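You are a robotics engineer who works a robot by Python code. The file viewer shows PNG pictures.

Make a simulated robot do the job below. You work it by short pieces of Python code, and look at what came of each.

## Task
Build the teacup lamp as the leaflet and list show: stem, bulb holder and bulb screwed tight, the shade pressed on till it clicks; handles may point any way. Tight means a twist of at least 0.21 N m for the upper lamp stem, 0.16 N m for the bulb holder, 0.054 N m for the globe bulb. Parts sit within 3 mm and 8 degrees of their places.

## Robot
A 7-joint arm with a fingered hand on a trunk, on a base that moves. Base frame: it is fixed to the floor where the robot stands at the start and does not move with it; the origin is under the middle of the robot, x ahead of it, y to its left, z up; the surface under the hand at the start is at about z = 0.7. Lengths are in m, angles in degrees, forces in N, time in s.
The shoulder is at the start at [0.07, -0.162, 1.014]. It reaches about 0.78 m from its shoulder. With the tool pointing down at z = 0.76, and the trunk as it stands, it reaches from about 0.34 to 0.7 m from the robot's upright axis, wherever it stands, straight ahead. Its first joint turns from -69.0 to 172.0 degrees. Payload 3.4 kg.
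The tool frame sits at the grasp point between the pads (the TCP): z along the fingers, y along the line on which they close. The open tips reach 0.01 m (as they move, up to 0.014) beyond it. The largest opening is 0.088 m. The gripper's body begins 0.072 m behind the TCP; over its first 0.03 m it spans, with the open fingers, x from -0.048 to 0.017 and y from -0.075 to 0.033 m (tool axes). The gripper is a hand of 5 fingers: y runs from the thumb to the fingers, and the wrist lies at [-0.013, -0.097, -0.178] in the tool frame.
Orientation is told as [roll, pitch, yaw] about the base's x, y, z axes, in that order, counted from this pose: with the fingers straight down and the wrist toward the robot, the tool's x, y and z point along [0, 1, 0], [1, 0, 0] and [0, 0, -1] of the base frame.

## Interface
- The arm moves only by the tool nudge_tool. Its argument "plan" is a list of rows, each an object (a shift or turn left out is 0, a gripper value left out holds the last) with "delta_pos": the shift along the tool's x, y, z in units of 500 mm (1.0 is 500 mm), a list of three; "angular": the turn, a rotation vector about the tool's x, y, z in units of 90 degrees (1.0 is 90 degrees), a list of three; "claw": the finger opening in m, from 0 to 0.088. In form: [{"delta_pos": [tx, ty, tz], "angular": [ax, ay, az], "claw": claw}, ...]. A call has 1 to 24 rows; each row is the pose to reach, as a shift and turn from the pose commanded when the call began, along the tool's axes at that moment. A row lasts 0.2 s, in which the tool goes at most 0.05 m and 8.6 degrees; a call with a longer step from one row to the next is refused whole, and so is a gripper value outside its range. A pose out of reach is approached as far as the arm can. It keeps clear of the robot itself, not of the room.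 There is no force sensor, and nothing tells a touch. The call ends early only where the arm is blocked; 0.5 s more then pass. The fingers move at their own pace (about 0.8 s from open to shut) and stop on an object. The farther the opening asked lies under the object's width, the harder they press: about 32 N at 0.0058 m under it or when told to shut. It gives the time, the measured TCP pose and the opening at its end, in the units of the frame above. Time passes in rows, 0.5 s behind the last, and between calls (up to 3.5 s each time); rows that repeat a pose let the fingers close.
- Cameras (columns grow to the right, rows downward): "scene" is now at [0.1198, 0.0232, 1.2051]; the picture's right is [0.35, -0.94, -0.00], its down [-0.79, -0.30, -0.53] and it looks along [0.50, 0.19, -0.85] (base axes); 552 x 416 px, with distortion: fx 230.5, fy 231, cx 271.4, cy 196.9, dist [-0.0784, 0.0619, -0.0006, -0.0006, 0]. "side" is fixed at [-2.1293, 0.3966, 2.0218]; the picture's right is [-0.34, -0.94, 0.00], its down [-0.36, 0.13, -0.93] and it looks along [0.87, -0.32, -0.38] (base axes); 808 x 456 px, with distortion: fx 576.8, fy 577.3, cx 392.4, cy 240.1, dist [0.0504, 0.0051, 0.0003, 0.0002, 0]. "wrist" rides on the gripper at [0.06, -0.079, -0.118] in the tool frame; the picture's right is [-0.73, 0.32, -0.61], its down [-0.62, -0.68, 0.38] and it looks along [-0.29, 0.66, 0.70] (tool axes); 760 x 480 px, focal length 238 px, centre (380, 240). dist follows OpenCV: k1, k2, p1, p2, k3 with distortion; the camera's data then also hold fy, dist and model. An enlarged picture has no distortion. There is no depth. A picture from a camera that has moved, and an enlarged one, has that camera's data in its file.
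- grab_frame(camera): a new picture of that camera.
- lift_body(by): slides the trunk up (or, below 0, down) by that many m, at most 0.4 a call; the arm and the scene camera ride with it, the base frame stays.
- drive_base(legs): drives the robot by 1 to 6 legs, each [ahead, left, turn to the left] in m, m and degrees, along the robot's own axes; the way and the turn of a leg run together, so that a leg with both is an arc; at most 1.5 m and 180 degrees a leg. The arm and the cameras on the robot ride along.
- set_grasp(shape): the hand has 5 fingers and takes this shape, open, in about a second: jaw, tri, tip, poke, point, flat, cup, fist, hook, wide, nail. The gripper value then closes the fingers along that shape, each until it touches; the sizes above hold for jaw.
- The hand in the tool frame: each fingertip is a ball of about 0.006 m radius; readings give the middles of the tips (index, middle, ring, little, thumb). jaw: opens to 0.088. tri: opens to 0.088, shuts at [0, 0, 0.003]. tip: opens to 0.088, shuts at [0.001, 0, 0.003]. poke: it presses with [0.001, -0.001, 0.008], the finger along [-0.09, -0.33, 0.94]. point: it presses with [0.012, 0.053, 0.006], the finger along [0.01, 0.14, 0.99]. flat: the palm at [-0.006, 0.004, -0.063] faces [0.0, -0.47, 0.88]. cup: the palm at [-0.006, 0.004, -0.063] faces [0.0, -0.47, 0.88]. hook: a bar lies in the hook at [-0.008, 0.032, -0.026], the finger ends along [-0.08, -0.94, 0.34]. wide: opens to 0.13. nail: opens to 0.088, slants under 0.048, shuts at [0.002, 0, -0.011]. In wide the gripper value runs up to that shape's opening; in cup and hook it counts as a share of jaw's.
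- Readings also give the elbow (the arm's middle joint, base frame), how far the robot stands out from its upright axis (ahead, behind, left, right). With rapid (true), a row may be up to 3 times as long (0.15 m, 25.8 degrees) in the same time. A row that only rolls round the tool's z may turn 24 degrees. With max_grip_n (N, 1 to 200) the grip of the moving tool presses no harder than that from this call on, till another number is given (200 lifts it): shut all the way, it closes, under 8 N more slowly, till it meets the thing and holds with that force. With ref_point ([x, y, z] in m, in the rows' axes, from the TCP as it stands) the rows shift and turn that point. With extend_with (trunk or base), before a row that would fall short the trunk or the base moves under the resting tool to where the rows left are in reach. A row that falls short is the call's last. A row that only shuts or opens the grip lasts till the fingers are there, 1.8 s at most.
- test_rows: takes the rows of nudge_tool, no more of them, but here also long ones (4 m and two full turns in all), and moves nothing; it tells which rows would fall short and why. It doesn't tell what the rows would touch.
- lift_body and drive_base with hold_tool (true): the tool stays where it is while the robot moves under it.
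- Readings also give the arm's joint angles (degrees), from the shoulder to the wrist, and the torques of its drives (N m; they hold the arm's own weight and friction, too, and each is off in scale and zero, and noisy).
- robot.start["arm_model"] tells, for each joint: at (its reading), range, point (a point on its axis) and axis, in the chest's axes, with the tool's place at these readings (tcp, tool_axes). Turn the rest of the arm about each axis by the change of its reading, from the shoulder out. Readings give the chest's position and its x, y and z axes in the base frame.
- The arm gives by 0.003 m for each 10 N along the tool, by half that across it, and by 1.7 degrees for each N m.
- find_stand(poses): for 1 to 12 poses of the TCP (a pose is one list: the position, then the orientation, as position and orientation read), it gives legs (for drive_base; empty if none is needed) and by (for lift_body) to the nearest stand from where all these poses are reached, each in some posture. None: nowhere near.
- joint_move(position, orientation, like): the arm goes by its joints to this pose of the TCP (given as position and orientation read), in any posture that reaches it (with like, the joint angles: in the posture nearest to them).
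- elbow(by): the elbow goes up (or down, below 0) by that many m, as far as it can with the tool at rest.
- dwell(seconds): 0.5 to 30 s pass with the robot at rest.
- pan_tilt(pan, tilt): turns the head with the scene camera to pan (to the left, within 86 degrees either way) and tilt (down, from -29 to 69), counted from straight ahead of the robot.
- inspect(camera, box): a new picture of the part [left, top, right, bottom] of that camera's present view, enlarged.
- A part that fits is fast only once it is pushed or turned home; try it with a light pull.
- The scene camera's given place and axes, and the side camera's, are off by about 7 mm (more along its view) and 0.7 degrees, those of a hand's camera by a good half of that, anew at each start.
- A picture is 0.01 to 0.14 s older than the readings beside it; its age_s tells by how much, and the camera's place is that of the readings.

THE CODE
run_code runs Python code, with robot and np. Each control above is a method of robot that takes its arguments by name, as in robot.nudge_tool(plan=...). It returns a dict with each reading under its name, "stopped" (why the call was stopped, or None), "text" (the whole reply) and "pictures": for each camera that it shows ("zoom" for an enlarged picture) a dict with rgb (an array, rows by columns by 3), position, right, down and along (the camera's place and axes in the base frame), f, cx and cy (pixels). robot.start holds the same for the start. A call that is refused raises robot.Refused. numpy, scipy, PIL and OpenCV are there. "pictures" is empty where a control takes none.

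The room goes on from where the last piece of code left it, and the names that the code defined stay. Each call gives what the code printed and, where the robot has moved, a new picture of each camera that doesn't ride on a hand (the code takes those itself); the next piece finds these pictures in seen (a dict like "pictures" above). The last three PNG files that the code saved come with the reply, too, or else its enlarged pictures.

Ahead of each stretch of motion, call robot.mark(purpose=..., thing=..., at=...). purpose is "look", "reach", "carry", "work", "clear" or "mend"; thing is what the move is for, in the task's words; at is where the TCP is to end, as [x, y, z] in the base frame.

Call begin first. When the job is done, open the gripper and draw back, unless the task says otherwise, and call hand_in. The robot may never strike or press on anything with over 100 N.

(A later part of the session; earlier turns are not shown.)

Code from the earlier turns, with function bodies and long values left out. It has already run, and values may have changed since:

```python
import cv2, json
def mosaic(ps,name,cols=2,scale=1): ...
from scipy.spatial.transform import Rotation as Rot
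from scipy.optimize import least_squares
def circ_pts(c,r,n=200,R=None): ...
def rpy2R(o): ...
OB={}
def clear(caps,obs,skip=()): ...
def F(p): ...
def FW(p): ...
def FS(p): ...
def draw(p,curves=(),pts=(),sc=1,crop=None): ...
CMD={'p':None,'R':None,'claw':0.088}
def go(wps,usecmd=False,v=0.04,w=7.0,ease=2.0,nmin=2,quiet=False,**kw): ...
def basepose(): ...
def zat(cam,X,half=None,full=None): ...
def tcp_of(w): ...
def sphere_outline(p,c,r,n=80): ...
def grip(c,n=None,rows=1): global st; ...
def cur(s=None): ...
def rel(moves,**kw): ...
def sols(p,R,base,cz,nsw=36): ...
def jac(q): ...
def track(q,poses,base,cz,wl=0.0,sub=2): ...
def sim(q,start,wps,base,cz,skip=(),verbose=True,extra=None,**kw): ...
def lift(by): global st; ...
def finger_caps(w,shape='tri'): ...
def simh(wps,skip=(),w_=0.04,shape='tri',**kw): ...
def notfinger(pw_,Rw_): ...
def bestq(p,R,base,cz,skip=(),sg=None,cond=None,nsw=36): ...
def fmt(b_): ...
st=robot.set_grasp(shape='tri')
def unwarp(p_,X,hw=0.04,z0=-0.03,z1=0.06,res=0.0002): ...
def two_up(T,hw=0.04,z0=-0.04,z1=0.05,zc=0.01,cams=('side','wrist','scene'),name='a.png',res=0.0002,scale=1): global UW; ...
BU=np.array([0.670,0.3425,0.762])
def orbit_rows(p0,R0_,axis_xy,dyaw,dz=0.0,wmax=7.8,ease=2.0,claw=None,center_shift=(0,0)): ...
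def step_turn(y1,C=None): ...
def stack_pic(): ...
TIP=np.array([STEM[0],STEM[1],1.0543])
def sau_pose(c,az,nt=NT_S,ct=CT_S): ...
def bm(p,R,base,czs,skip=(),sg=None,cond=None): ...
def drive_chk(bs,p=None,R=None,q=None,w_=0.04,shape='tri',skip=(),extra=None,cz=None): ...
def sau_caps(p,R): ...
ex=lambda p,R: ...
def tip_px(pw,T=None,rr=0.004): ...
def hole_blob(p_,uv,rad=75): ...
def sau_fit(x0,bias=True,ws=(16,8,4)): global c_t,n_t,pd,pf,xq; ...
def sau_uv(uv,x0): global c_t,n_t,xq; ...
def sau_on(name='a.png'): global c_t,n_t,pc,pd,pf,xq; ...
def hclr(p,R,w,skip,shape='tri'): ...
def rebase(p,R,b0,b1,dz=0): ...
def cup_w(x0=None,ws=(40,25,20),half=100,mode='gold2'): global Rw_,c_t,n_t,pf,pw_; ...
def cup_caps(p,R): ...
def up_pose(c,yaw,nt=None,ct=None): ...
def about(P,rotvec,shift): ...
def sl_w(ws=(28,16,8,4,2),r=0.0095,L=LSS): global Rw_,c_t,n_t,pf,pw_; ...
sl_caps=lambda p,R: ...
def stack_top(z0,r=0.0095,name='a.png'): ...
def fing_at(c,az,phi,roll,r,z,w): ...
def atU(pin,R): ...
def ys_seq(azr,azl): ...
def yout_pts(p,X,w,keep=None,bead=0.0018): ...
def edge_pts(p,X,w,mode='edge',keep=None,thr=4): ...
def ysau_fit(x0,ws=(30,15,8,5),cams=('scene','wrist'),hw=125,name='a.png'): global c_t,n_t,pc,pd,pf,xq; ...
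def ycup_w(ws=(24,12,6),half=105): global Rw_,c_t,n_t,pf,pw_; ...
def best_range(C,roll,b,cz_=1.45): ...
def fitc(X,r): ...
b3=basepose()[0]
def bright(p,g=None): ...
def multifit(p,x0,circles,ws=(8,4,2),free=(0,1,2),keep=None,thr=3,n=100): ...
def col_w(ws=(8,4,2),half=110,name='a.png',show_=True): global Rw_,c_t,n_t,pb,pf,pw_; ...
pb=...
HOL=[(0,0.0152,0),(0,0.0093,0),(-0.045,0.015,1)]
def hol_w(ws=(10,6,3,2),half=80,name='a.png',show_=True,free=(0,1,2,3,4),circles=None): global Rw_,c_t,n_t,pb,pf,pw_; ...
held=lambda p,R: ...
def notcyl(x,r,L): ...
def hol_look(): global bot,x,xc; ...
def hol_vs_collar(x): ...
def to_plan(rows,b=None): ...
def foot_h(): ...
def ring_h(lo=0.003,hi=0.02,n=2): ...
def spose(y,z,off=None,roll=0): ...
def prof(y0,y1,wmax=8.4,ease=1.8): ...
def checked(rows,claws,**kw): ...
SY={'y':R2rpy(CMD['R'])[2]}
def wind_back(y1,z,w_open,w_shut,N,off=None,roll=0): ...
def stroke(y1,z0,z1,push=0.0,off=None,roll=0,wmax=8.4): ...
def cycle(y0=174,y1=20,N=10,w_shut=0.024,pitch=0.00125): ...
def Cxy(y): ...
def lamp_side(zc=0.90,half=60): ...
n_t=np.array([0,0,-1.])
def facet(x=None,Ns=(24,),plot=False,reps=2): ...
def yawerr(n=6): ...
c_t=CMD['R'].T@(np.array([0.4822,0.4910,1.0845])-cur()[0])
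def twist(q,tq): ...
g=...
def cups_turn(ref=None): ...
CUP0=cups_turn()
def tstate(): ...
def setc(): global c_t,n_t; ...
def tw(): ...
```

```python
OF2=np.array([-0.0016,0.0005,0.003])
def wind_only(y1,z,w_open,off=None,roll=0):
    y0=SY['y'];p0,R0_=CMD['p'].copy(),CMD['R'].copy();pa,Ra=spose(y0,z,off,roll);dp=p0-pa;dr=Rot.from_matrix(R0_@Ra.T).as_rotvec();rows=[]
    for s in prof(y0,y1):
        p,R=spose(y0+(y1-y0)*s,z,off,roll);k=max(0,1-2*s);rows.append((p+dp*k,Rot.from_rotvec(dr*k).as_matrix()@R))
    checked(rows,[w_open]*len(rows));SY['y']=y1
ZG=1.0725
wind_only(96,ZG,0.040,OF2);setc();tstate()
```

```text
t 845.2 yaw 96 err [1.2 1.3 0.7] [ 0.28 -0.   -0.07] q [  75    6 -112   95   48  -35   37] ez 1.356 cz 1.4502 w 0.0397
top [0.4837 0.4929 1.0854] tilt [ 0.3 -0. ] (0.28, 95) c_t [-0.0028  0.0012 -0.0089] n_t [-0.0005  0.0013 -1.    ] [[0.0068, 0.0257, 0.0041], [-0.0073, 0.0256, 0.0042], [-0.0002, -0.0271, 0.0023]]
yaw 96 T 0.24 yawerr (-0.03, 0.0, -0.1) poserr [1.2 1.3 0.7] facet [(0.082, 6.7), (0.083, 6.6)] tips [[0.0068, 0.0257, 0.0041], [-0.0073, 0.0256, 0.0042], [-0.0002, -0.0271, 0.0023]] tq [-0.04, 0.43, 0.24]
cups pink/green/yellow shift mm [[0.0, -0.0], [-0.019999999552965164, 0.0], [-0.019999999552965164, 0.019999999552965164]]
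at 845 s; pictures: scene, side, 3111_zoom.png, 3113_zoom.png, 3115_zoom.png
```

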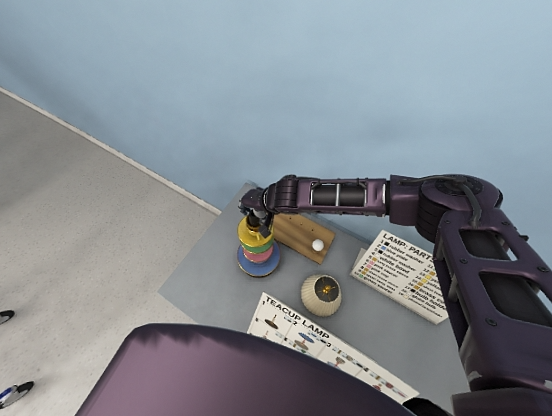

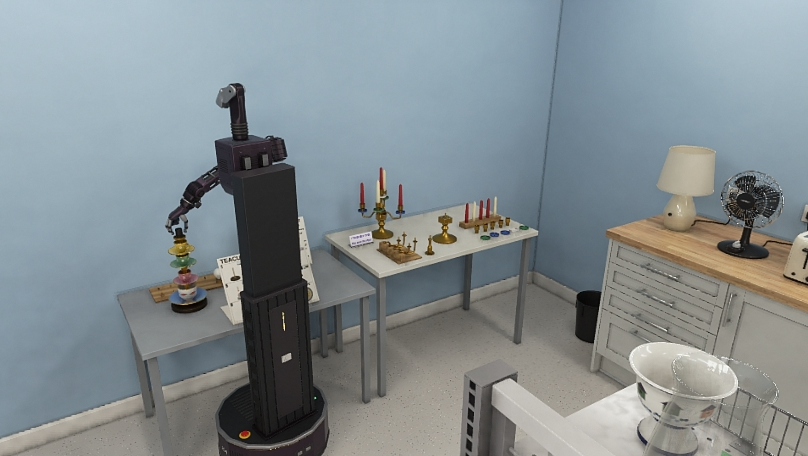

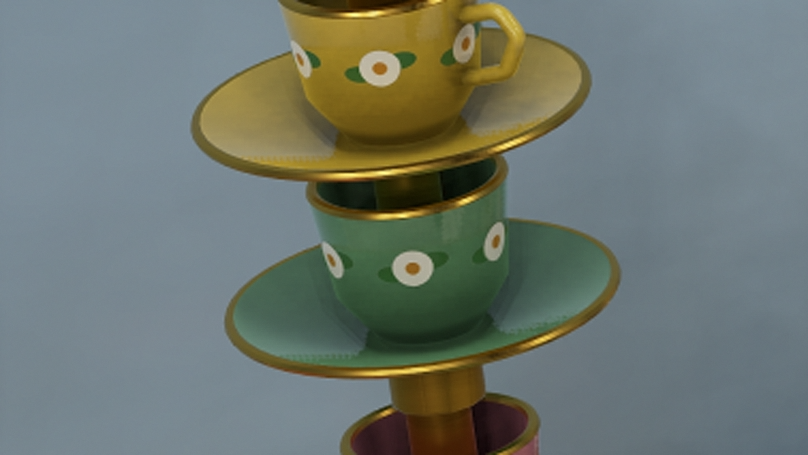

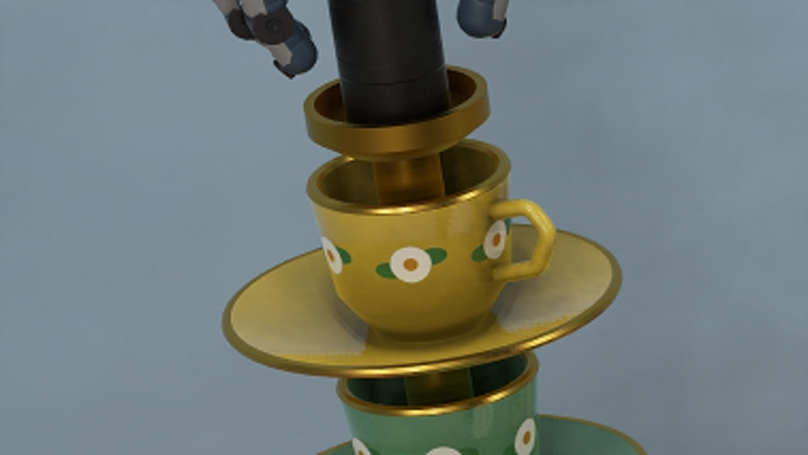

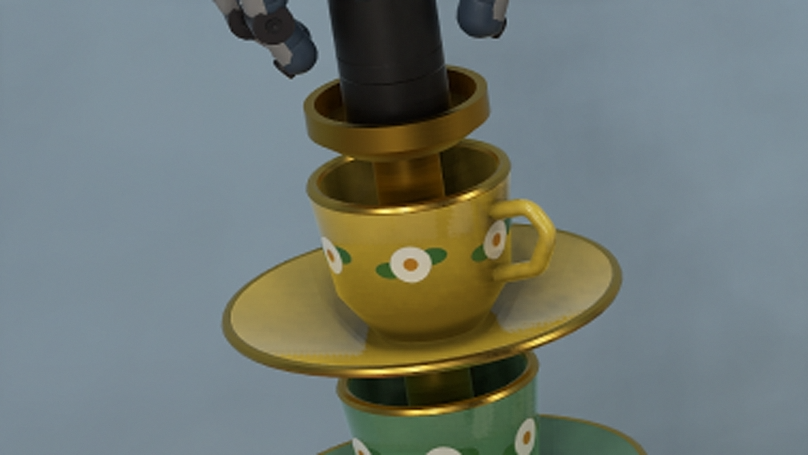

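```python
grip(0.0145,27);stroke(75,ZG,ZG,off=OF2,wmax=5);setc();tstate()
mosaic([pb['rgb']],'a.png',cols=1)
```

```text
grip w 0.0176 tips [[0.007, 0.0156, 0.0035], [-0.0077, 0.0166, 0.0046], [-0.0197, -0.0067, -0.0512], [-0.0304, -0.0065, -0.0556], [0.0007, -0.017, 0.0034]] stopped None
t 848.1 yaw 75 err [-1.6  1.7  0.1] [ 0.19 -0.09  0.26] q [  66    7 -104   99   31  -55   59] ez 1.3204 cz 1.4507 w 0.0162
top [0.483  0.4917 1.0878] tilt [ 0.2 -0.1] (0.46, 77) c_t [-0.0034 -0.0001 -0.0115] n_t [ 0.001   0.0001 -1.    ] [[0.0071, 0.0114, 0.0028], [-0.0072, 0.0171, 0.0046], [-0.0041, -0.0174, 0.0022]]
yaw 75 T 0.44 yawerr (0.23, 0.0, 0.3) poserr [-1.6  1.7  0.1] facet [(0.092, 4.8), (0.09, 4.7)] tips [[0.0071, 0.0114, 0.0028], [-0.0072, 0.0171, 0.0046], [-0.0041, -0.0174, 0.0022]] tq [-0.6, -0.58, 0.27]
cups pink/green/yellow shift mm [[-0.0, -0.009999999776482582], [-0.05000000074505806, -0.029999999329447746], [-0.03999999910593033, -0.03999999910593033]]
at 848 s; pictures: scene, side, a.png
```

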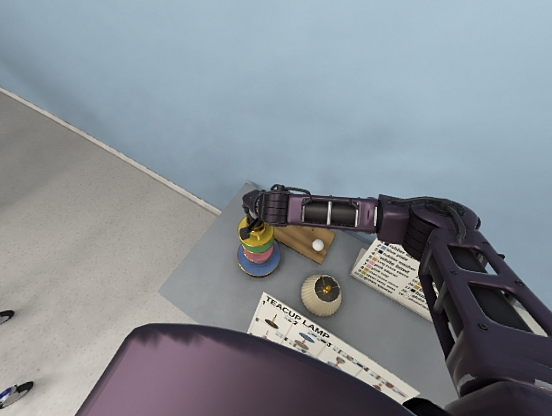

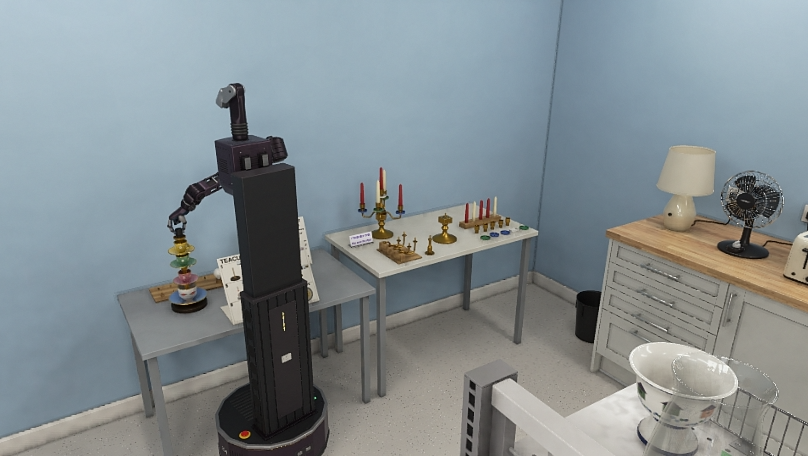

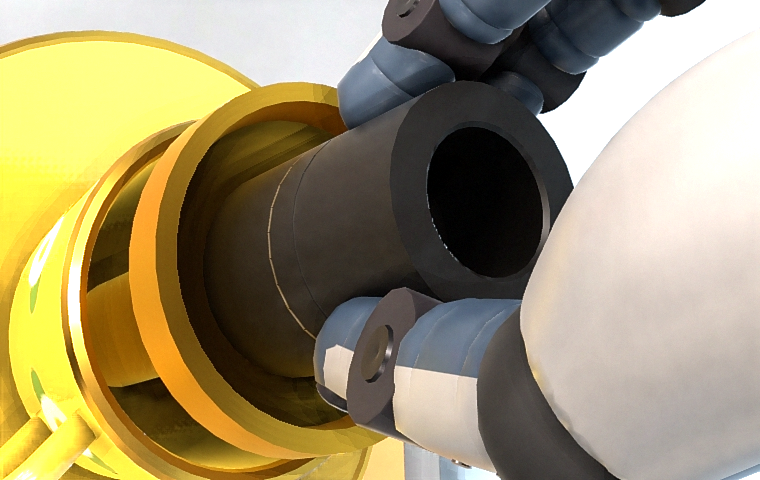

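```python
p1,R1=spose(67,ZG,np.array([-0.0008,0.0005,0.003]));go([(p1,R1)],usecmd=True,w=3,quiet=True);SY['y']=67
setc();tstate();mosaic([pb['rgb']],'a.png',cols=1)
```

```text
top [0.4811 0.4899 1.0867] tilt [0.2 0. ] (0.45, 76) c_t [-0.0036 -0.0001 -0.0112] n_t [-0.0005  0.0009 -1.    ] [[0.0074, 0.0127, 0.0031], [-0.0069, 0.0182, 0.0044], [-0.0007, -0.0181, 0.0025]]
yaw 67 T 0.53 yawerr (0.45, 0.0, 0.4) poserr [-3.4  1.5  0.4] facet [(0.1, 0.6), (0.091, 0.6)] tips [[0.0074, 0.0127, 0.0031], [-0.0069, 0.0182, 0.0044], [-0.0007, -0.0181, 0.0025]] tq [-1.14, -0.93, 0.31]
cups pink/green/yellow shift mm [[-0.0, -0.009999999776482582], [-0.1899999976158142, -0.03999999910593033], [-0.1899999976158142, -0.05999999865889549]]
at 849 s; pictures: scene, side, a.png
```

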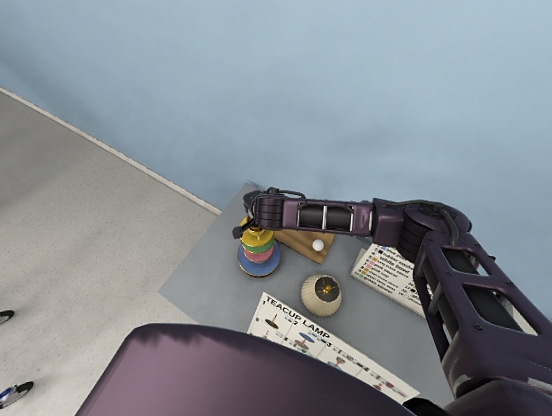

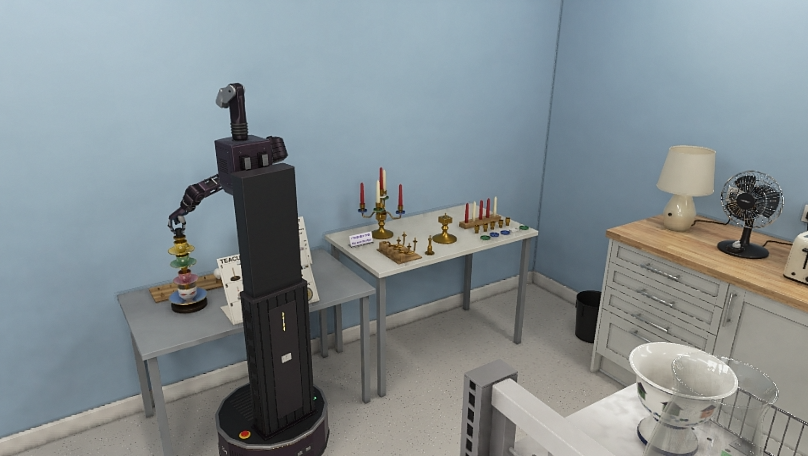

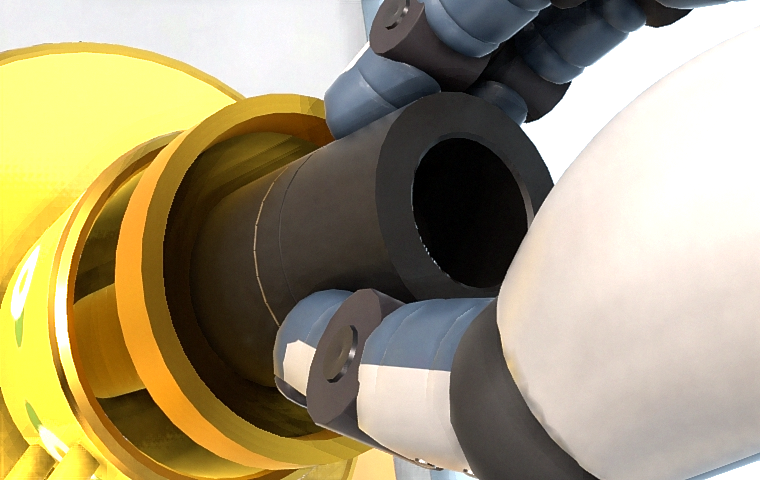

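```python
robot.mark(purpose='clear',thing='bulb holder',at=[0.484,0.49,1.118])
grip(0.042,30);print('unloaded T',tw(),yawerr(1),'facet',facet(Ns=(28,)));cups_turn(CUP0)
rel([([0,0,0.042],0.05)],v=0.02)
OB['holL']=np.vstack([circ_pts(np.array([TIP[0],TIP[1],z]),0.015,12) for z in (1.06,1.073,1.086)])
print(ring_h(lo=0.002,hi=0.012));stack_top(1.0865,0.015,name='b.png')
a=FS(zat('side',BU,half=20));b_=F(zat('scene',BU-[0,0,0.015],half=14));mosaic([a['rgb'],b_['rgb']],'a.png')
```

```text
grip w 0.0421 tips [[0.0065, 0.0263, 0.0022], [-0.0069, 0.0274, 0.0035], [-0.0212, -0.0052, -0.0456], [-0.0299, -0.007, -0.0518], [0.0004, -0.0276, 0.003]] stopped None
unloaded T 0.18 (-0.1, 0.0, -0.1) facet [(28, 0.052, 0.5), (28, 0.056, 0.1)]
cups pink/green/yellow shift mm [[-0.0, -0.009999999776482582], [-0.25999999046325684, -0.019999999552965164], [-0.27000001072883606, -0.0]]
t 852.3 pos [0.4805, 0.4892, 1.117] rpy [0.0, -0.2, 66.9] w 0.0496 q [68.3, 6.4, -99.9, 105.2, 31.8, -66.8, 67.0] elbow [0.5808, 0.1681, 1.3319] chest z 1.4506 stopped None
  rows 5 err mm [-1.2 -0.5 -0.3] deg [ 0.24 -0.08 -0.13]
[(5.4, -5.6), (5.4, -5.3)]
at 852 s; pictures: scene, side, b.png, a.png
```

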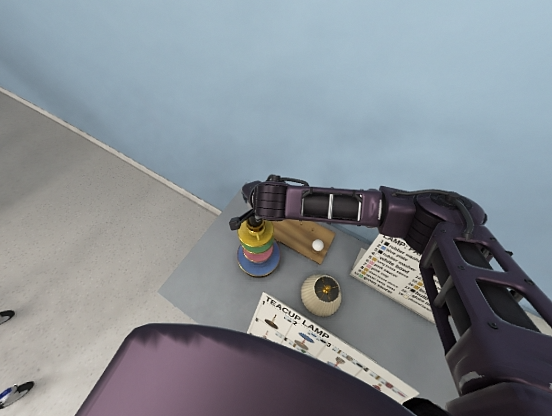

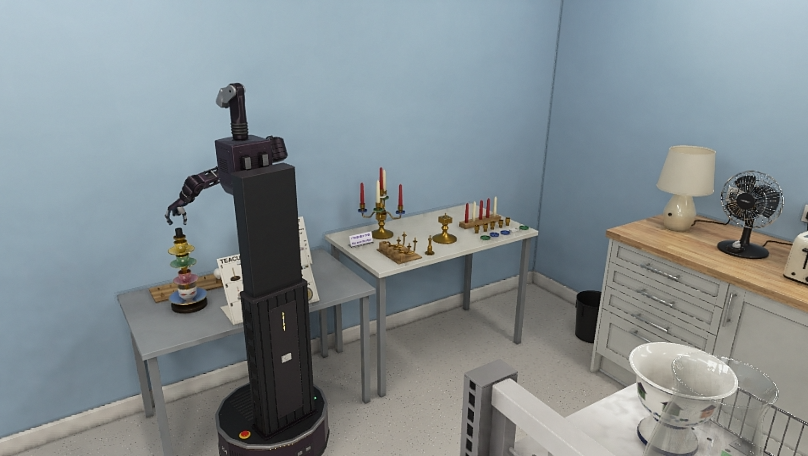

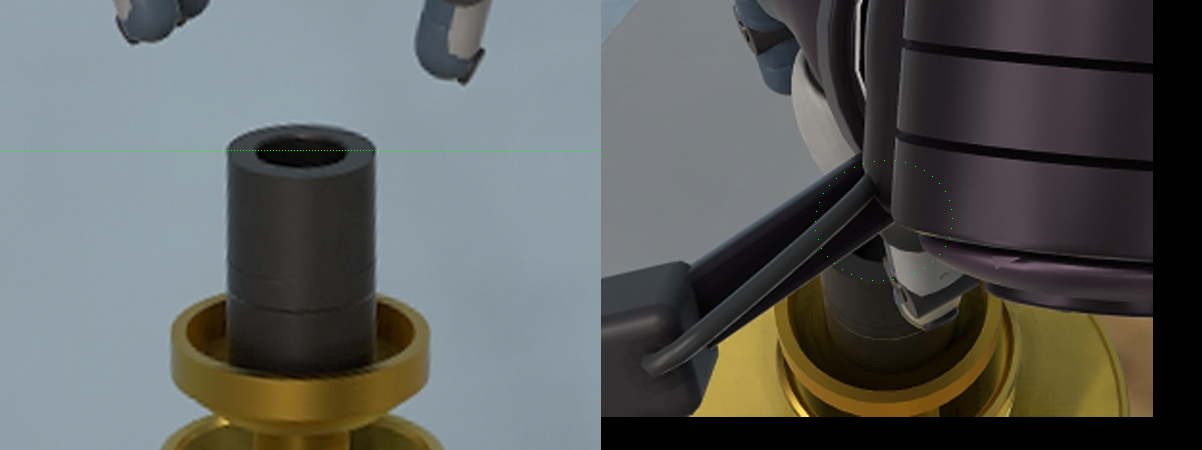

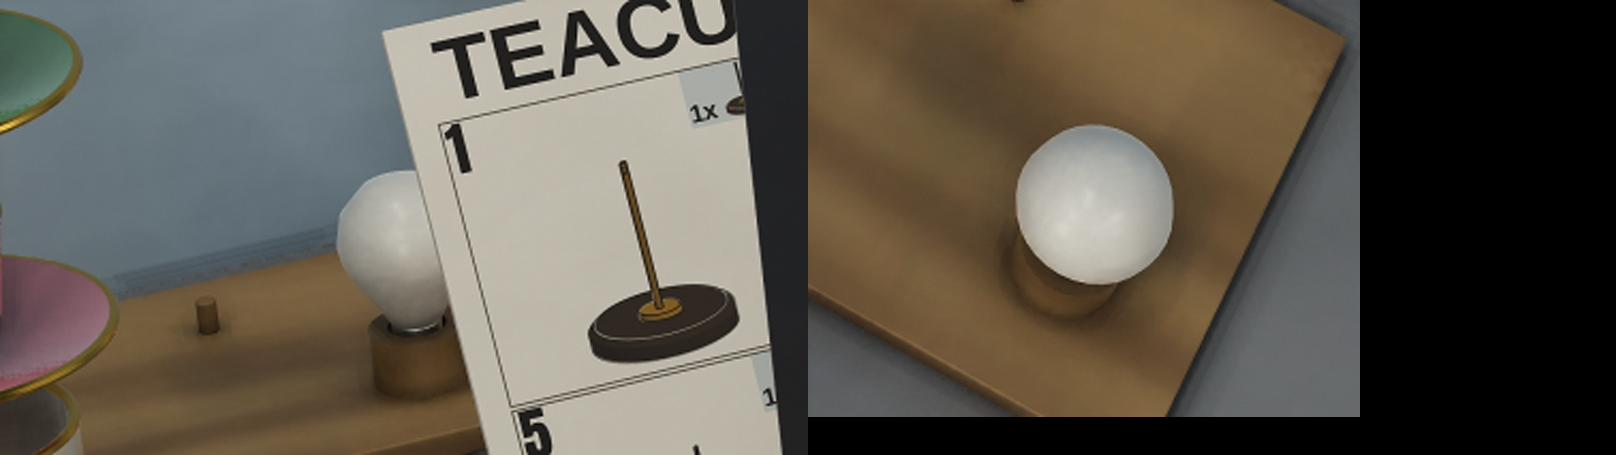

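```python
ims=[]
acc=np.mean([unwarp(FS(zat('side',BU-[0,0,0.015],half=20)),np.array([BU[0],BU[1],0.75]),0.035,-0.05,0.045,0.0001)[0].astype('f4') for _ in range(4)],0).astype('u1')
im=acc.copy()
for zz in np.arange(0.71,0.795,0.01): im[int(round((0.795-zz)/0.0001)),::6]=(0,255,0)
im[::6,350]=(0,255,0)
mosaic([im],'a.png',cols=1)
for yaw in range(40,121,20):
    R_=rpy2R([0,0,yaw]);p_=BU-R_@[0,0.001,0.003]
    print(yaw,'clr %.3f %s'%min(hclr(p_+[0,0,d],R_,0.066,('bulb','board','table'))[:2] for d in np.arange(0,0.26,0.02)),[fmt(bestq(p_,R_,b3,cz,skip=('bulb','board','table'),sg=-1,nsw=24)) for cz in (1.24,1.30)])
```

```text
40 clr 0.064 shade ['m38 [  59   27 -106   83   19  -43   79] ez1.09', 'm45 [ 44  22 -89  68  14 -36  65] ez1.09']
60 clr 0.064 shade ['m48 [ 51  30 -89  79  37 -33  34] ez1.06', 'm46 [ 45  23 -89  63  39 -23  28] ez1.09']
80 clr 0.064 shade ['m52 [ 53  29 -89  72  74 -28 -16] ez1.07', 'm45 [ 48  22 -89  54  91 -22 -39] ez1.10']
100 clr 0.051 list ['m44 [ 55  25 -89  60 105 -37 -61] ez1.07', 'm35 [ 50  15 -89  37 120 -38 -84] ez1.10']
120 clr 0.041 list ['m30 [  62   17 -105   43  134  -49  -96] ez1.09', '   --']
at 852 s; pictures: a.png
```

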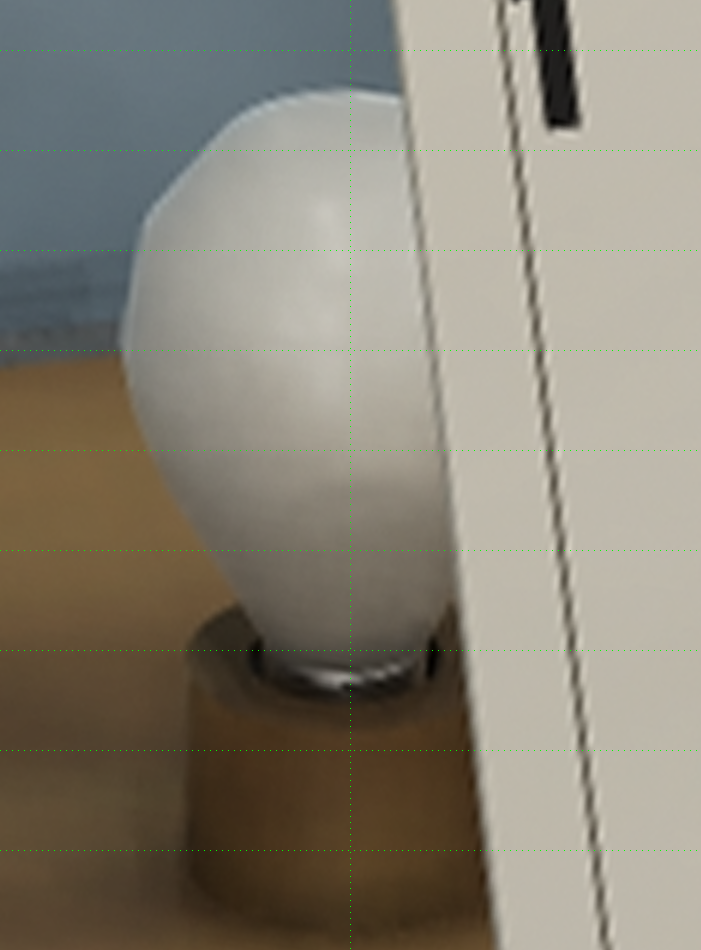

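```python
YB=67;RB=rpy2R([0,0,YB]);BU=np.array([0.670,0.3425,0.761]);CTB=np.array([-0.0005,0.001,0.002]);pg=BU-RB@CTB;dz=0.17;hov=pg+[0,0,0.04]
wps=[([0.55,0.445,1.112],RB,0.056),([0.65,0.36,1.04],RB,0.062),(hov+[0,0,dz],RB,0.062)]
r=simh(wps,w_=0.06,skip=('rod','stem'))
b,cz=basepose()
o=track(r['q'],[(hov,RB),(pg,RB)],b,cz-dz);print([(x_[0].round(),round(x_[3])) for x_ in o],clear([(o[-1][4],o[-1][1],0.055),(o[-1][1],o[-1][2],0.048)],OB))
def sphfit(p,c0,r0=0.0225,ws=(12,8,4,2),keep=None,freer=False):
    c=np.array(c0,float);r=r0
    for w in ws:
        X=sphere_outline(p,c,r,120);E=edge_pts(p,X,w,'edge',keep(p,X) if keep else None,3)
        d=np.c_[(E[:,0]-p['cx'])/p['f'],(E[:,1]-p['cy'])/p['f'],np.ones(len(E))]@np.array([p['right'],p['down'],p['along']]);d/=np.linalg.norm(d,axis=1)[:,None]
        def f(y):
            v=y[:3]-p['position'];return (np.linalg.norm(np.cross(d,v),axis=1)-r)*1e3
        s=least_squares(f,c,loss='cauchy',f_scale=0.3,x_scale=1e-3);c=s.x
    sphfit.err=(round(float(np.median(np.abs(s.fun))),2),len(E));return c
if r['m']>8 and r['err']<1e-3 and r['arm'][0]>0.02 and r['hand'][0]>0.01:
    robot.mark(purpose='reach',thing='globe bulb',at=[float(v) for v in pg])
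    go(wps,usecmd=True);lift(-dz)
    z=zat('wrist',BU-[0,0,0.012],half=85);pf=FW(z);pw_,Rw_=tcp_of(z);nf=notfinger(pw_,Rw_)
    cb=sphfit(pf,BU,keep=nf);print(cb,sphfit.err,'in tool',Rw_.T@(cb-pw_),pw_,cur()[0])
    mosaic([draw(pf,[sphere_outline(pf,cb,0.0225),circ_pts(np.array([cb[0],cb[1],0.7285]),0.016,40)])],'a.png',cols=1)
```

```text
q [  63   28 -110   77   42  -20   39] margin 16 err 0.000 |q6|min 20 dq 7 ez 1.31 arm 0.146 wall hand 0.026 holL rows 10
[(array([  63.,   28., -110.,   77.,   42.,  -20.,   39.]), 37), (array([  59.,   24., -112.,   66.,   43.,  -14.,   38.]), 35)] (np.float64(0.09171671196567653), 'list', 1)
t 854.7 pos [0.668, 0.3413, 0.9715] rpy [0.1, -0.2, 67.0] w 0.0633 q [62.1, 28.5, -109.4, 77.4, 40.7, -20.7, 39.8] elbow [0.5867, 0.0449, 1.3081] chest z 1.4505 stopped None
  rows 10 err mm [-1.  -0.4 -1.2] deg [ 0.22  0.02 -0.02]
t 857.5 pos [0.6695, 0.3413, 0.8027] rpy [0.0, -0.2, 66.9] w 0.0633 q [63.4, 28.3, -111.3, 77.8, 39.5, -20.2, 42.6] elbow [0.5939, 0.049, 1.1433] chest z 1.2806 stopped None
[0.6713 0.344  0.7613] (0.08, 117) in tool [-0.0007  0.0022  0.0421] [0.6697 0.3421 0.8034] [0.6696 0.3417 0.8031]
at 857 s; pictures: scene, side, a.png
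```

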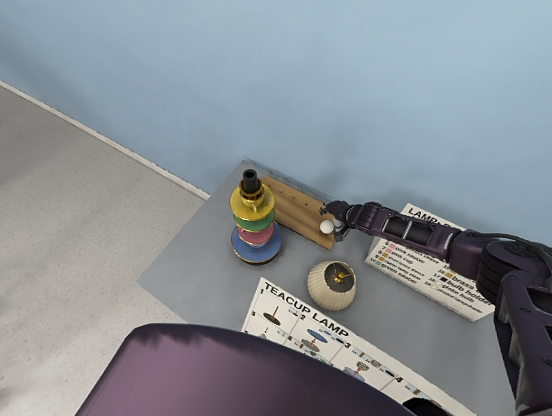

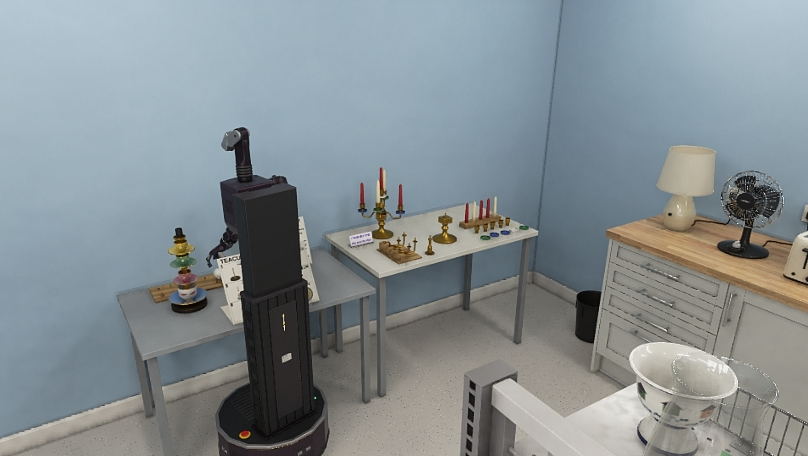

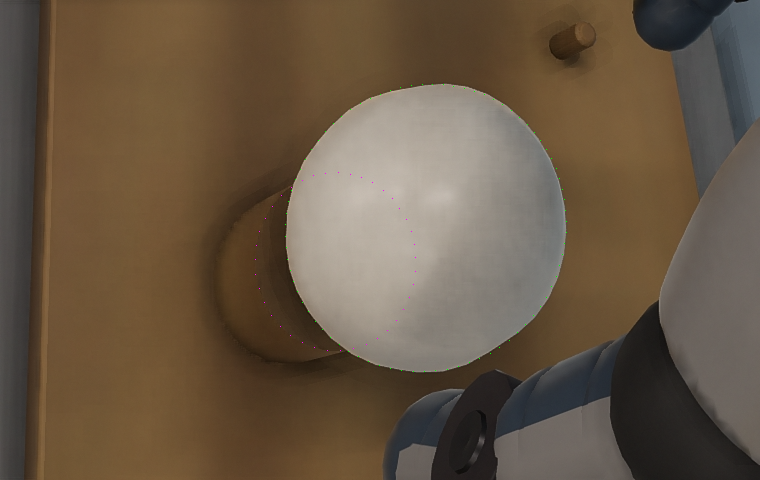

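```python
d=Rw_@(Rw_.T@(cb-pw_)-CTB);print(d)
go([(CMD['p']+d+[0,0,0.0003],RB,0.056)],usecmd=True,v=0.014)
c_t=CTB.copy()
def bulb_w(half=95,name='a.png',show_=True,ws=(14,8,4,2)):
    global pf,pw_,Rw_,c_t
    p,R=cur();z=zat('wrist',p+R@c_t-[0,0,0.015],half=half);pf=FW(z);pw_,Rw_=tcp_of(z);nf=notfinger(pw_,Rw_)
    cb=sphfit(pf,pw_+Rw_@c_t,keep=nf,ws=ws);c_t=Rw_.T@(cb-pw_);print('bulb',cb,sphfit.err,'c_t',c_t,np.array(st['fingertips'])[[0,1,4]].tolist())
    if show_: mosaic([draw(pf,[sphere_outline(pf,cb,0.0225)])],name,cols=1)
    return cb
cb=bulb_w()
```

```text
[ 0.0007  0.0012 -0.0401]
t 858.9 pos [0.6698, 0.3444, 0.7622] rpy [0.1, -0.2, 66.9] w 0.0576 q [58.9, 23.7, -112.2, 67.0, 40.2, -14.2, 40.7] elbow [0.581, 0.0697, 1.1217] chest z 1.2806 stopped None
  rows 5 err mm [-0.4  0.6 -0.9] deg [ 0.25 -0.01 -0.08]
bulb [0.6702 0.3429 0.7614] (0.11, 77) c_t [-0.0011  0.0006  0.001 ] [[0.0076, 0.0341, 0.004], [-0.0074, 0.034, 0.0033], [0.0003, -0.0352, 0.0029]]
at 859 s; pictures: scene, side, a.png
```

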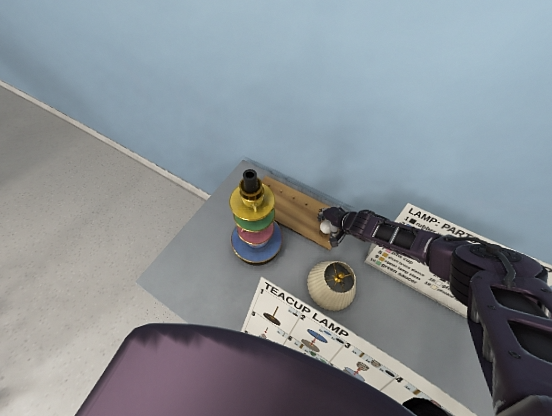

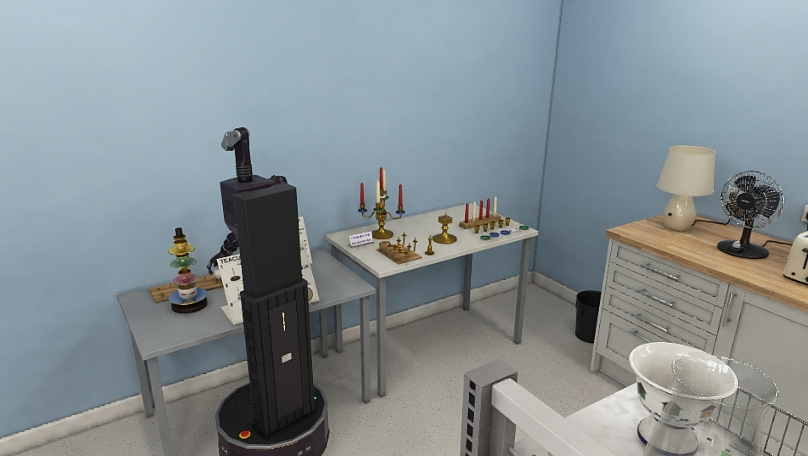

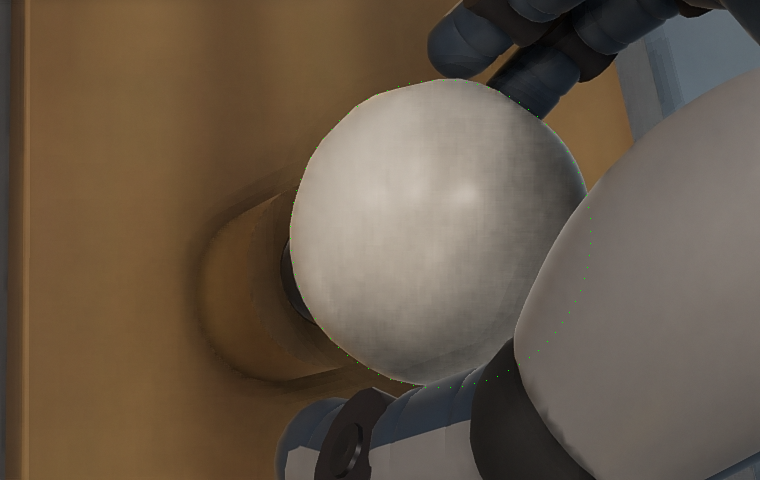

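```python
grip(0.0385,9)
robot.mark(purpose='carry',thing='globe bulb',at=[0.4825,0.4909,1.125])
rel([[0,0,0.03],[0,0,0.062]],v=0.016)
OB.pop('bulb',None)
cb=bulb_w(show_=False)
a=FS(zat('side',cb-[0,0,0.015],half=20));b_=F(zat('scene',cb-[0,0,0.015],half=16))
mosaic([draw(pf,[sphere_outline(pf,cb,0.0225)]),a['rgb'],b_['rgb']],'a.png',cols=2)
```

```text
grip w 0.0372 tips [[0.0071, 0.0235, 0.0031], [-0.0068, 0.0251, 0.0027], [-0.021, -0.0072, -0.051], [-0.0293, -0.0071, -0.0558], [0.0004, -0.0261, 0.0028]] stopped None
t 862.1 pos [0.6699, 0.3434, 0.8241] rpy [0.0, -0.2, 66.9] w 0.0372 q [65.5, 30.1, -110.2, 82.1, 41.2, -23.2, 41.4] elbow [0.5956, 0.0382, 1.1557] chest z 1.2806 stopped None
  rows 6 err mm [-0.3  0.2 -0.8] deg [ 0.21 -0.03 -0.07]
bulb [0.6702 0.3419 0.8257] (0.1, 61) c_t [-0.0014 -0.0007 -0.0011] [[0.0071, 0.0235, 0.0031], [-0.0075, 0.0247, 0.0046], [0.0003, -0.0273, 0.0029]]
at 862 s; pictures: scene, side, a.png
```

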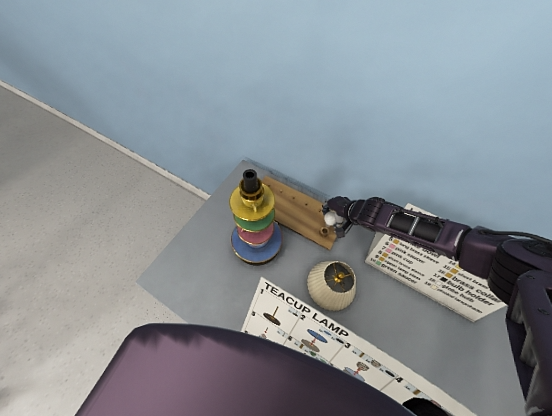

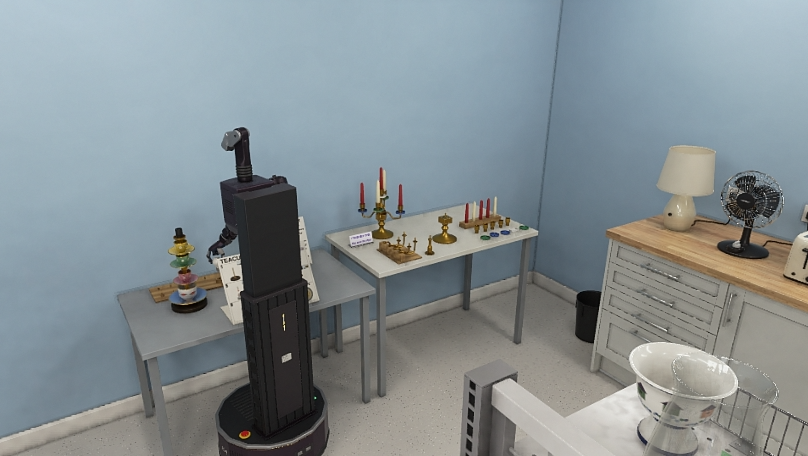

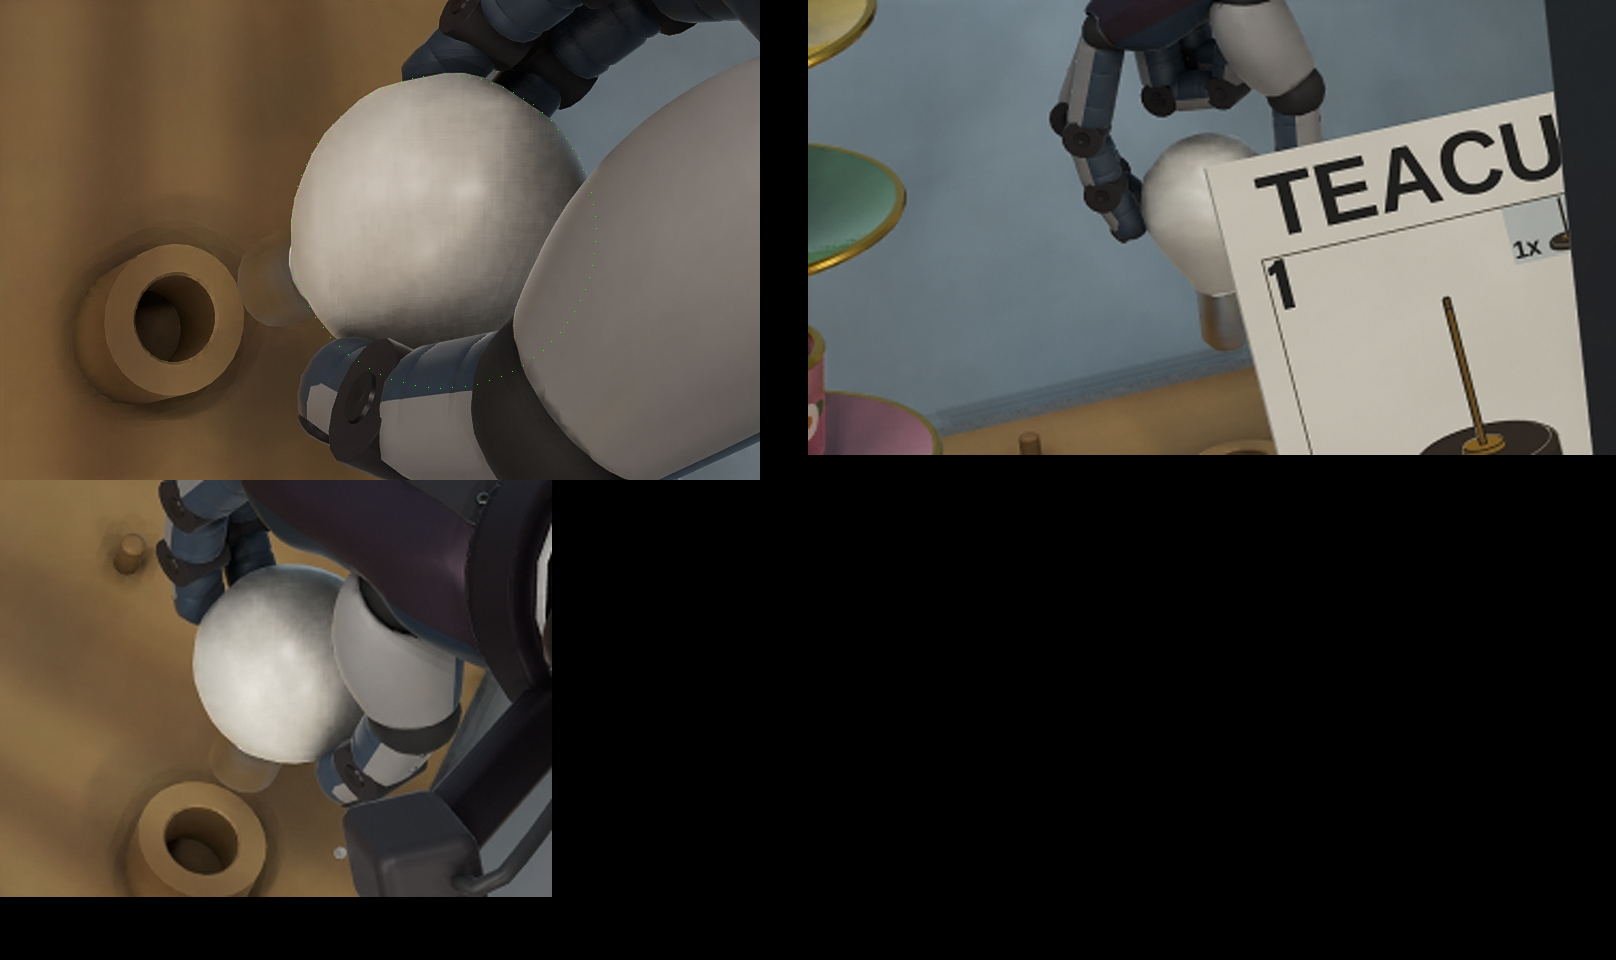

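```python
two_up(cb,hw=0.035,z0=-0.075,z1=0.03,zc=-0.02,cams=('side','wrist','scene'))
LB=0.052;n_t=np.array([0,0,-1.])
heldb=lambda p,R:finger_caps(0.038)(p,R)+[(p+R@[0,0,0.0],p+R@[0,0,0.001],0.0225),(p+R@[0,0,0.02],p+R@[0,0,0.044],0.009)]
b,cz=basepose()
for YS in (150,160,168):
    pt,Rt=up_pose([0.481,0.4908,1.0865+LB+0.009],YS)
    wps=[([0.655,0.36,1.07],rpy2R([0,0,80])),([0.58,0.43,1.16],rpy2R([0,0,120])),(pt+[0.008,-0.005,0.012],Rt),(pt,Rt,None,0.012)]
    r=sim(st['joint angles'],(CMD['p']+[0,0,0.17],CMD['R']),wps,b,cz+0.17,skip=('rod','stem'),extra=heldb,w=8.0)
for zc in (1.125,):
  for y1 in (60,40,30,20):
    pt,Rt=up_pose([0.481,0.4908,zc],160);rows=orbit_rows(pt,Rt,TIP[:2],y1-160);o=track(r['q'],[(x_[0],x_[1]) for x_ in rows],b,cz+0.17);print(zc,y1,o[-1][0].round(),round(o[-1][5],4),o[-1][1])
```

```text
side l [-0.02 -1.  ] elev 23.1
wrist l [ 0.45 -0.89] elev 50.0
scene l [ 0.23 -0.97] elev 58.8
q [  82    1 -105   76  121  -53  -67] margin 12 err 0.000 |q6|min 9 dq 26 ez 1.34 arm 0.128 wall hand 0.011 holL rows 14
q [  81   -2 -103   70  123  -62  -78] margin 14 err 0.000 |q6|min 11 dq 27 ez 1.34 arm 0.127 wall hand 0.011 holL rows 16
q [  80   -5 -103   65  125  -68  -86] margin 12 err 0.000 |q6|min 11 dq 27 ez 1.34 arm 0.127 wall hand 0.011 holL rows 17
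1.125 60 [ 130.  -23. -147.  110.  164.   32.    6.] 0.1237 [0.4688 0.2755 1.6122]
1.125 40 [ 146.  -23. -147.  116.  164.   32.   32.] 0.1959 [0.4212 0.2552 1.6675]
1.125 30 [ 154.  -23. -147.  118.  164.   28.   51.] 0.2327 [0.3893 0.2415 1.6916]
1.125 20 [ 160.  -23. -147.  118.  164.   21.   70.] 0.258 [0.3662 0.2316 1.7047]
at 862 s; pictures: a.png
```

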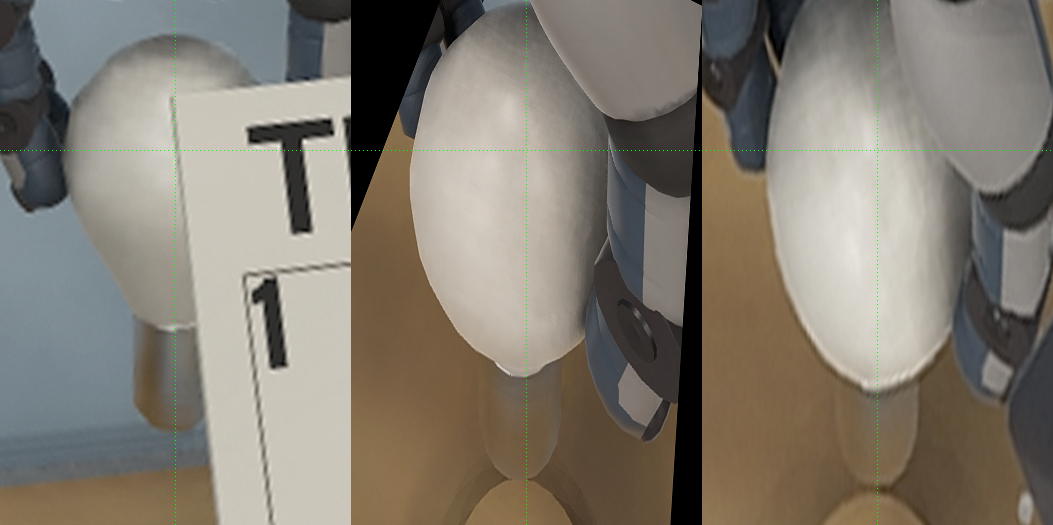

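```python
LB=0.053
for YS,ya,yb in ((160,67,80),(160,70,95),(160,62,75)):
    pt,Rt=up_pose([0.481,0.4908,1.0865+LB+0.009],YS)
    wps=[([0.65,0.365,1.08],rpy2R([0,0,ya])),([0.56,0.44,1.165],rpy2R([0,0,yb])),(pt+[0.003,-0.002,0.014],Rt),(pt,Rt,None,0.012)]
    r=sim(st['joint angles'],(CMD['p']+[0,0,0.17],CMD['R']),wps,b,cz+0.17,skip=('rod','stem'),extra=heldb,w=8.0)
    for y1 in (60,40,20):
        p2,R2=up_pose([0.481,0.4908,1.125],160);rows=orbit_rows(p2,R2,TIP[:2],y1-160);o=track(r['q'],[(x_[0],x_[1]) for x_ in rows],b,cz+0.17);print('   ',y1,o[-1][0].round(),round(o[-1][5],4),o[-1][1],'min|q6|',round(min(abs(x_[0][5]) for x_ in o)))
for y in (176,160,120,80,50,35,20):
    p2,R2=up_pose([0.481,0.4908,1.122],y);S=[x_ for x_ in sols(p2,R2,b,1.451,48) if x_[3]>=0 and x_[0][5]<0]
    print(y,[(int(x_[0][2]),int(x_[0][5])) for x_ in S])
```

```text
q [ 78  -1 -99  70 118 -65 -76] margin 16 err 0.000 |q6|min 23 dq 16 ez 1.33 arm 0.147 wall hand 0.012 holL rows 20
    60 [  76.    3. -106.  104.   34.  -68.   81.] 0.0 [0.5824 0.1898 1.3666] min|q6| 24
    40 [  76.   -3. -108.  102.   35.  -81.  100.] 0.0 [0.5679 0.2184 1.3704] min|q6| 24
    20 [  89.  -15. -120.   97.   52.  -81.  127.] 0.0 [0.5409 0.2706 1.4306] min|q6| 24
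q [  79   -2 -100   70  120  -64  -76] margin 17 err 0.000 |q6|min 23 dq 17 ez 1.33 arm 0.146 wall hand 0.012 holL rows 18
    60 [  77.    2. -108.  104.   35.  -66.   83.] 0.0 [0.5833 0.1933 1.3754] min|q6| 19
    40 [  77.   -3. -108.  102.   36.  -81.  101.] 0.0 [0.5681 0.2195 1.3731] min|q6| 18
    20 [  89.  -15. -120.   97.   52.  -81.  127.] 0.0 [0.5409 0.2706 1.4306] min|q6| 20
q [ 77  -1 -98  70 117 -65 -75] margin 15 err 0.000 |q6|min 23 dq 16 ez 1.33 arm 0.148 wall hand 0.012 holL rows 20
    60 [  74.    3. -105.  104.   34.  -68.   79.] 0.0 [0.5815 0.1876 1.3608] min|q6| 27
    40 [  76.   -3. -108.  102.   35.  -81.  100.] 0.0 [0.5679 0.2184 1.3704] min|q6| 26
    20 [  89.  -15. -120.   97.   52.  -81.  127.] 0.0 [0.5409 0.2706 1.4306] min|q6| 27
176 [(-134, -63), (-128, -64), (-122, -66), (-115, -68), (-109, -71), (-103, -74), (-97, -77)]
160 [(-130, -49), (-124, -51), (-117, -53), (-111, -56), (-105, -60), (-99, -64), (-92, -68), (-86, -72), (-80, -77)]
120 [(-143, -9), (-137, -9), (-132, -12), (-127, -17), (-121, -22), (-115, -28), (-109, -33), (-102, -39), (-96, -45), (-90, -50), (-83, -56), (-77, -61), (-70, -67), (-64, -72), (-58, -77)]
80 [(-144, -25), (-140, -27), (-135, -30), (-130, -33), (-125, -37), (-120, -41), (-115, -45), (-109, -49), (-103, -53), (-97, -57), (-91, -61), (-85, -65), (-79, -69), (-73, -72), (-68, -75), (-62, -78)]
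50 [(-139, -46), (-135, -50), (-131, -54), (-127, -58), (-122, -62), (-118, -66), (-113, -70), (-108, -74), (-102, -77), (-97, -80)]
35 [(-133, -59), (-129, -64), (-125, -68), (-120, -73), (-116, -77)]
20 [(-127, -72), (-123, -77)]
at 862 s; pictures: none, as the robot has not moved
```

```python
YS=160;pt,Rt=up_pose([0.481,0.4908,1.0865+LB+0.009],YS)
wps=[([0.65,0.365,1.08],rpy2R([0,0,68])),([0.56,0.44,1.165],rpy2R([0,0,88])),(pt+[0.003,-0.002,0.014],Rt),(pt,Rt,None,0.012)]
lift(0.17);go(wps,usecmd=True,w=8.0)
HT=np.array([TIP[0],TIP[1],1.0865])
cb=bulb_w(show_=False)
two_up(HT,hw=0.04,z0=-0.03,z1=0.095,zc=0.03,cams=('side','wrist','scene'))
```

```text
t 864.7 pos [0.6702, 0.3423, 0.9922] rpy [0.1, -0.2, 67.0] w 0.0372 q [65.7, 29.8, -110.9, 81.8, 40.9, -22.7, 42.2] elbow [0.5971, 0.038, 1.3275] chest z 1.4494 stopped None
t 868.9 pos [0.479, 0.4884, 1.1461] rpy [0.0, -0.3, 160.0] w 0.0372 q [77.0, -1.2, -97.5, 70.4, 116.5, -65.3, -74.9] elbow [0.5775, 0.2109, 1.3807] chest z 1.4514 stopped None
  rows 19 err mm [-1.1  0.1 -1.8] deg [-0.01  0.34 -0.03]
bulb [0.4794 0.4925 1.1462] (0.09, 62) c_t [-0.0015 -0.0005 -0.001 ] [[0.0071, 0.0235, 0.0031], [-0.0075, 0.0247, 0.0046], [0.0003, -0.0273, 0.0029]]
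side l [ 0.04 -1.  ] elev 19.7
wrist l [0.88 0.48] elev 62.0
scene l [ 0.78 -0.63] elev 61.1
at 869 s; pictures: scene, side, a.png
```

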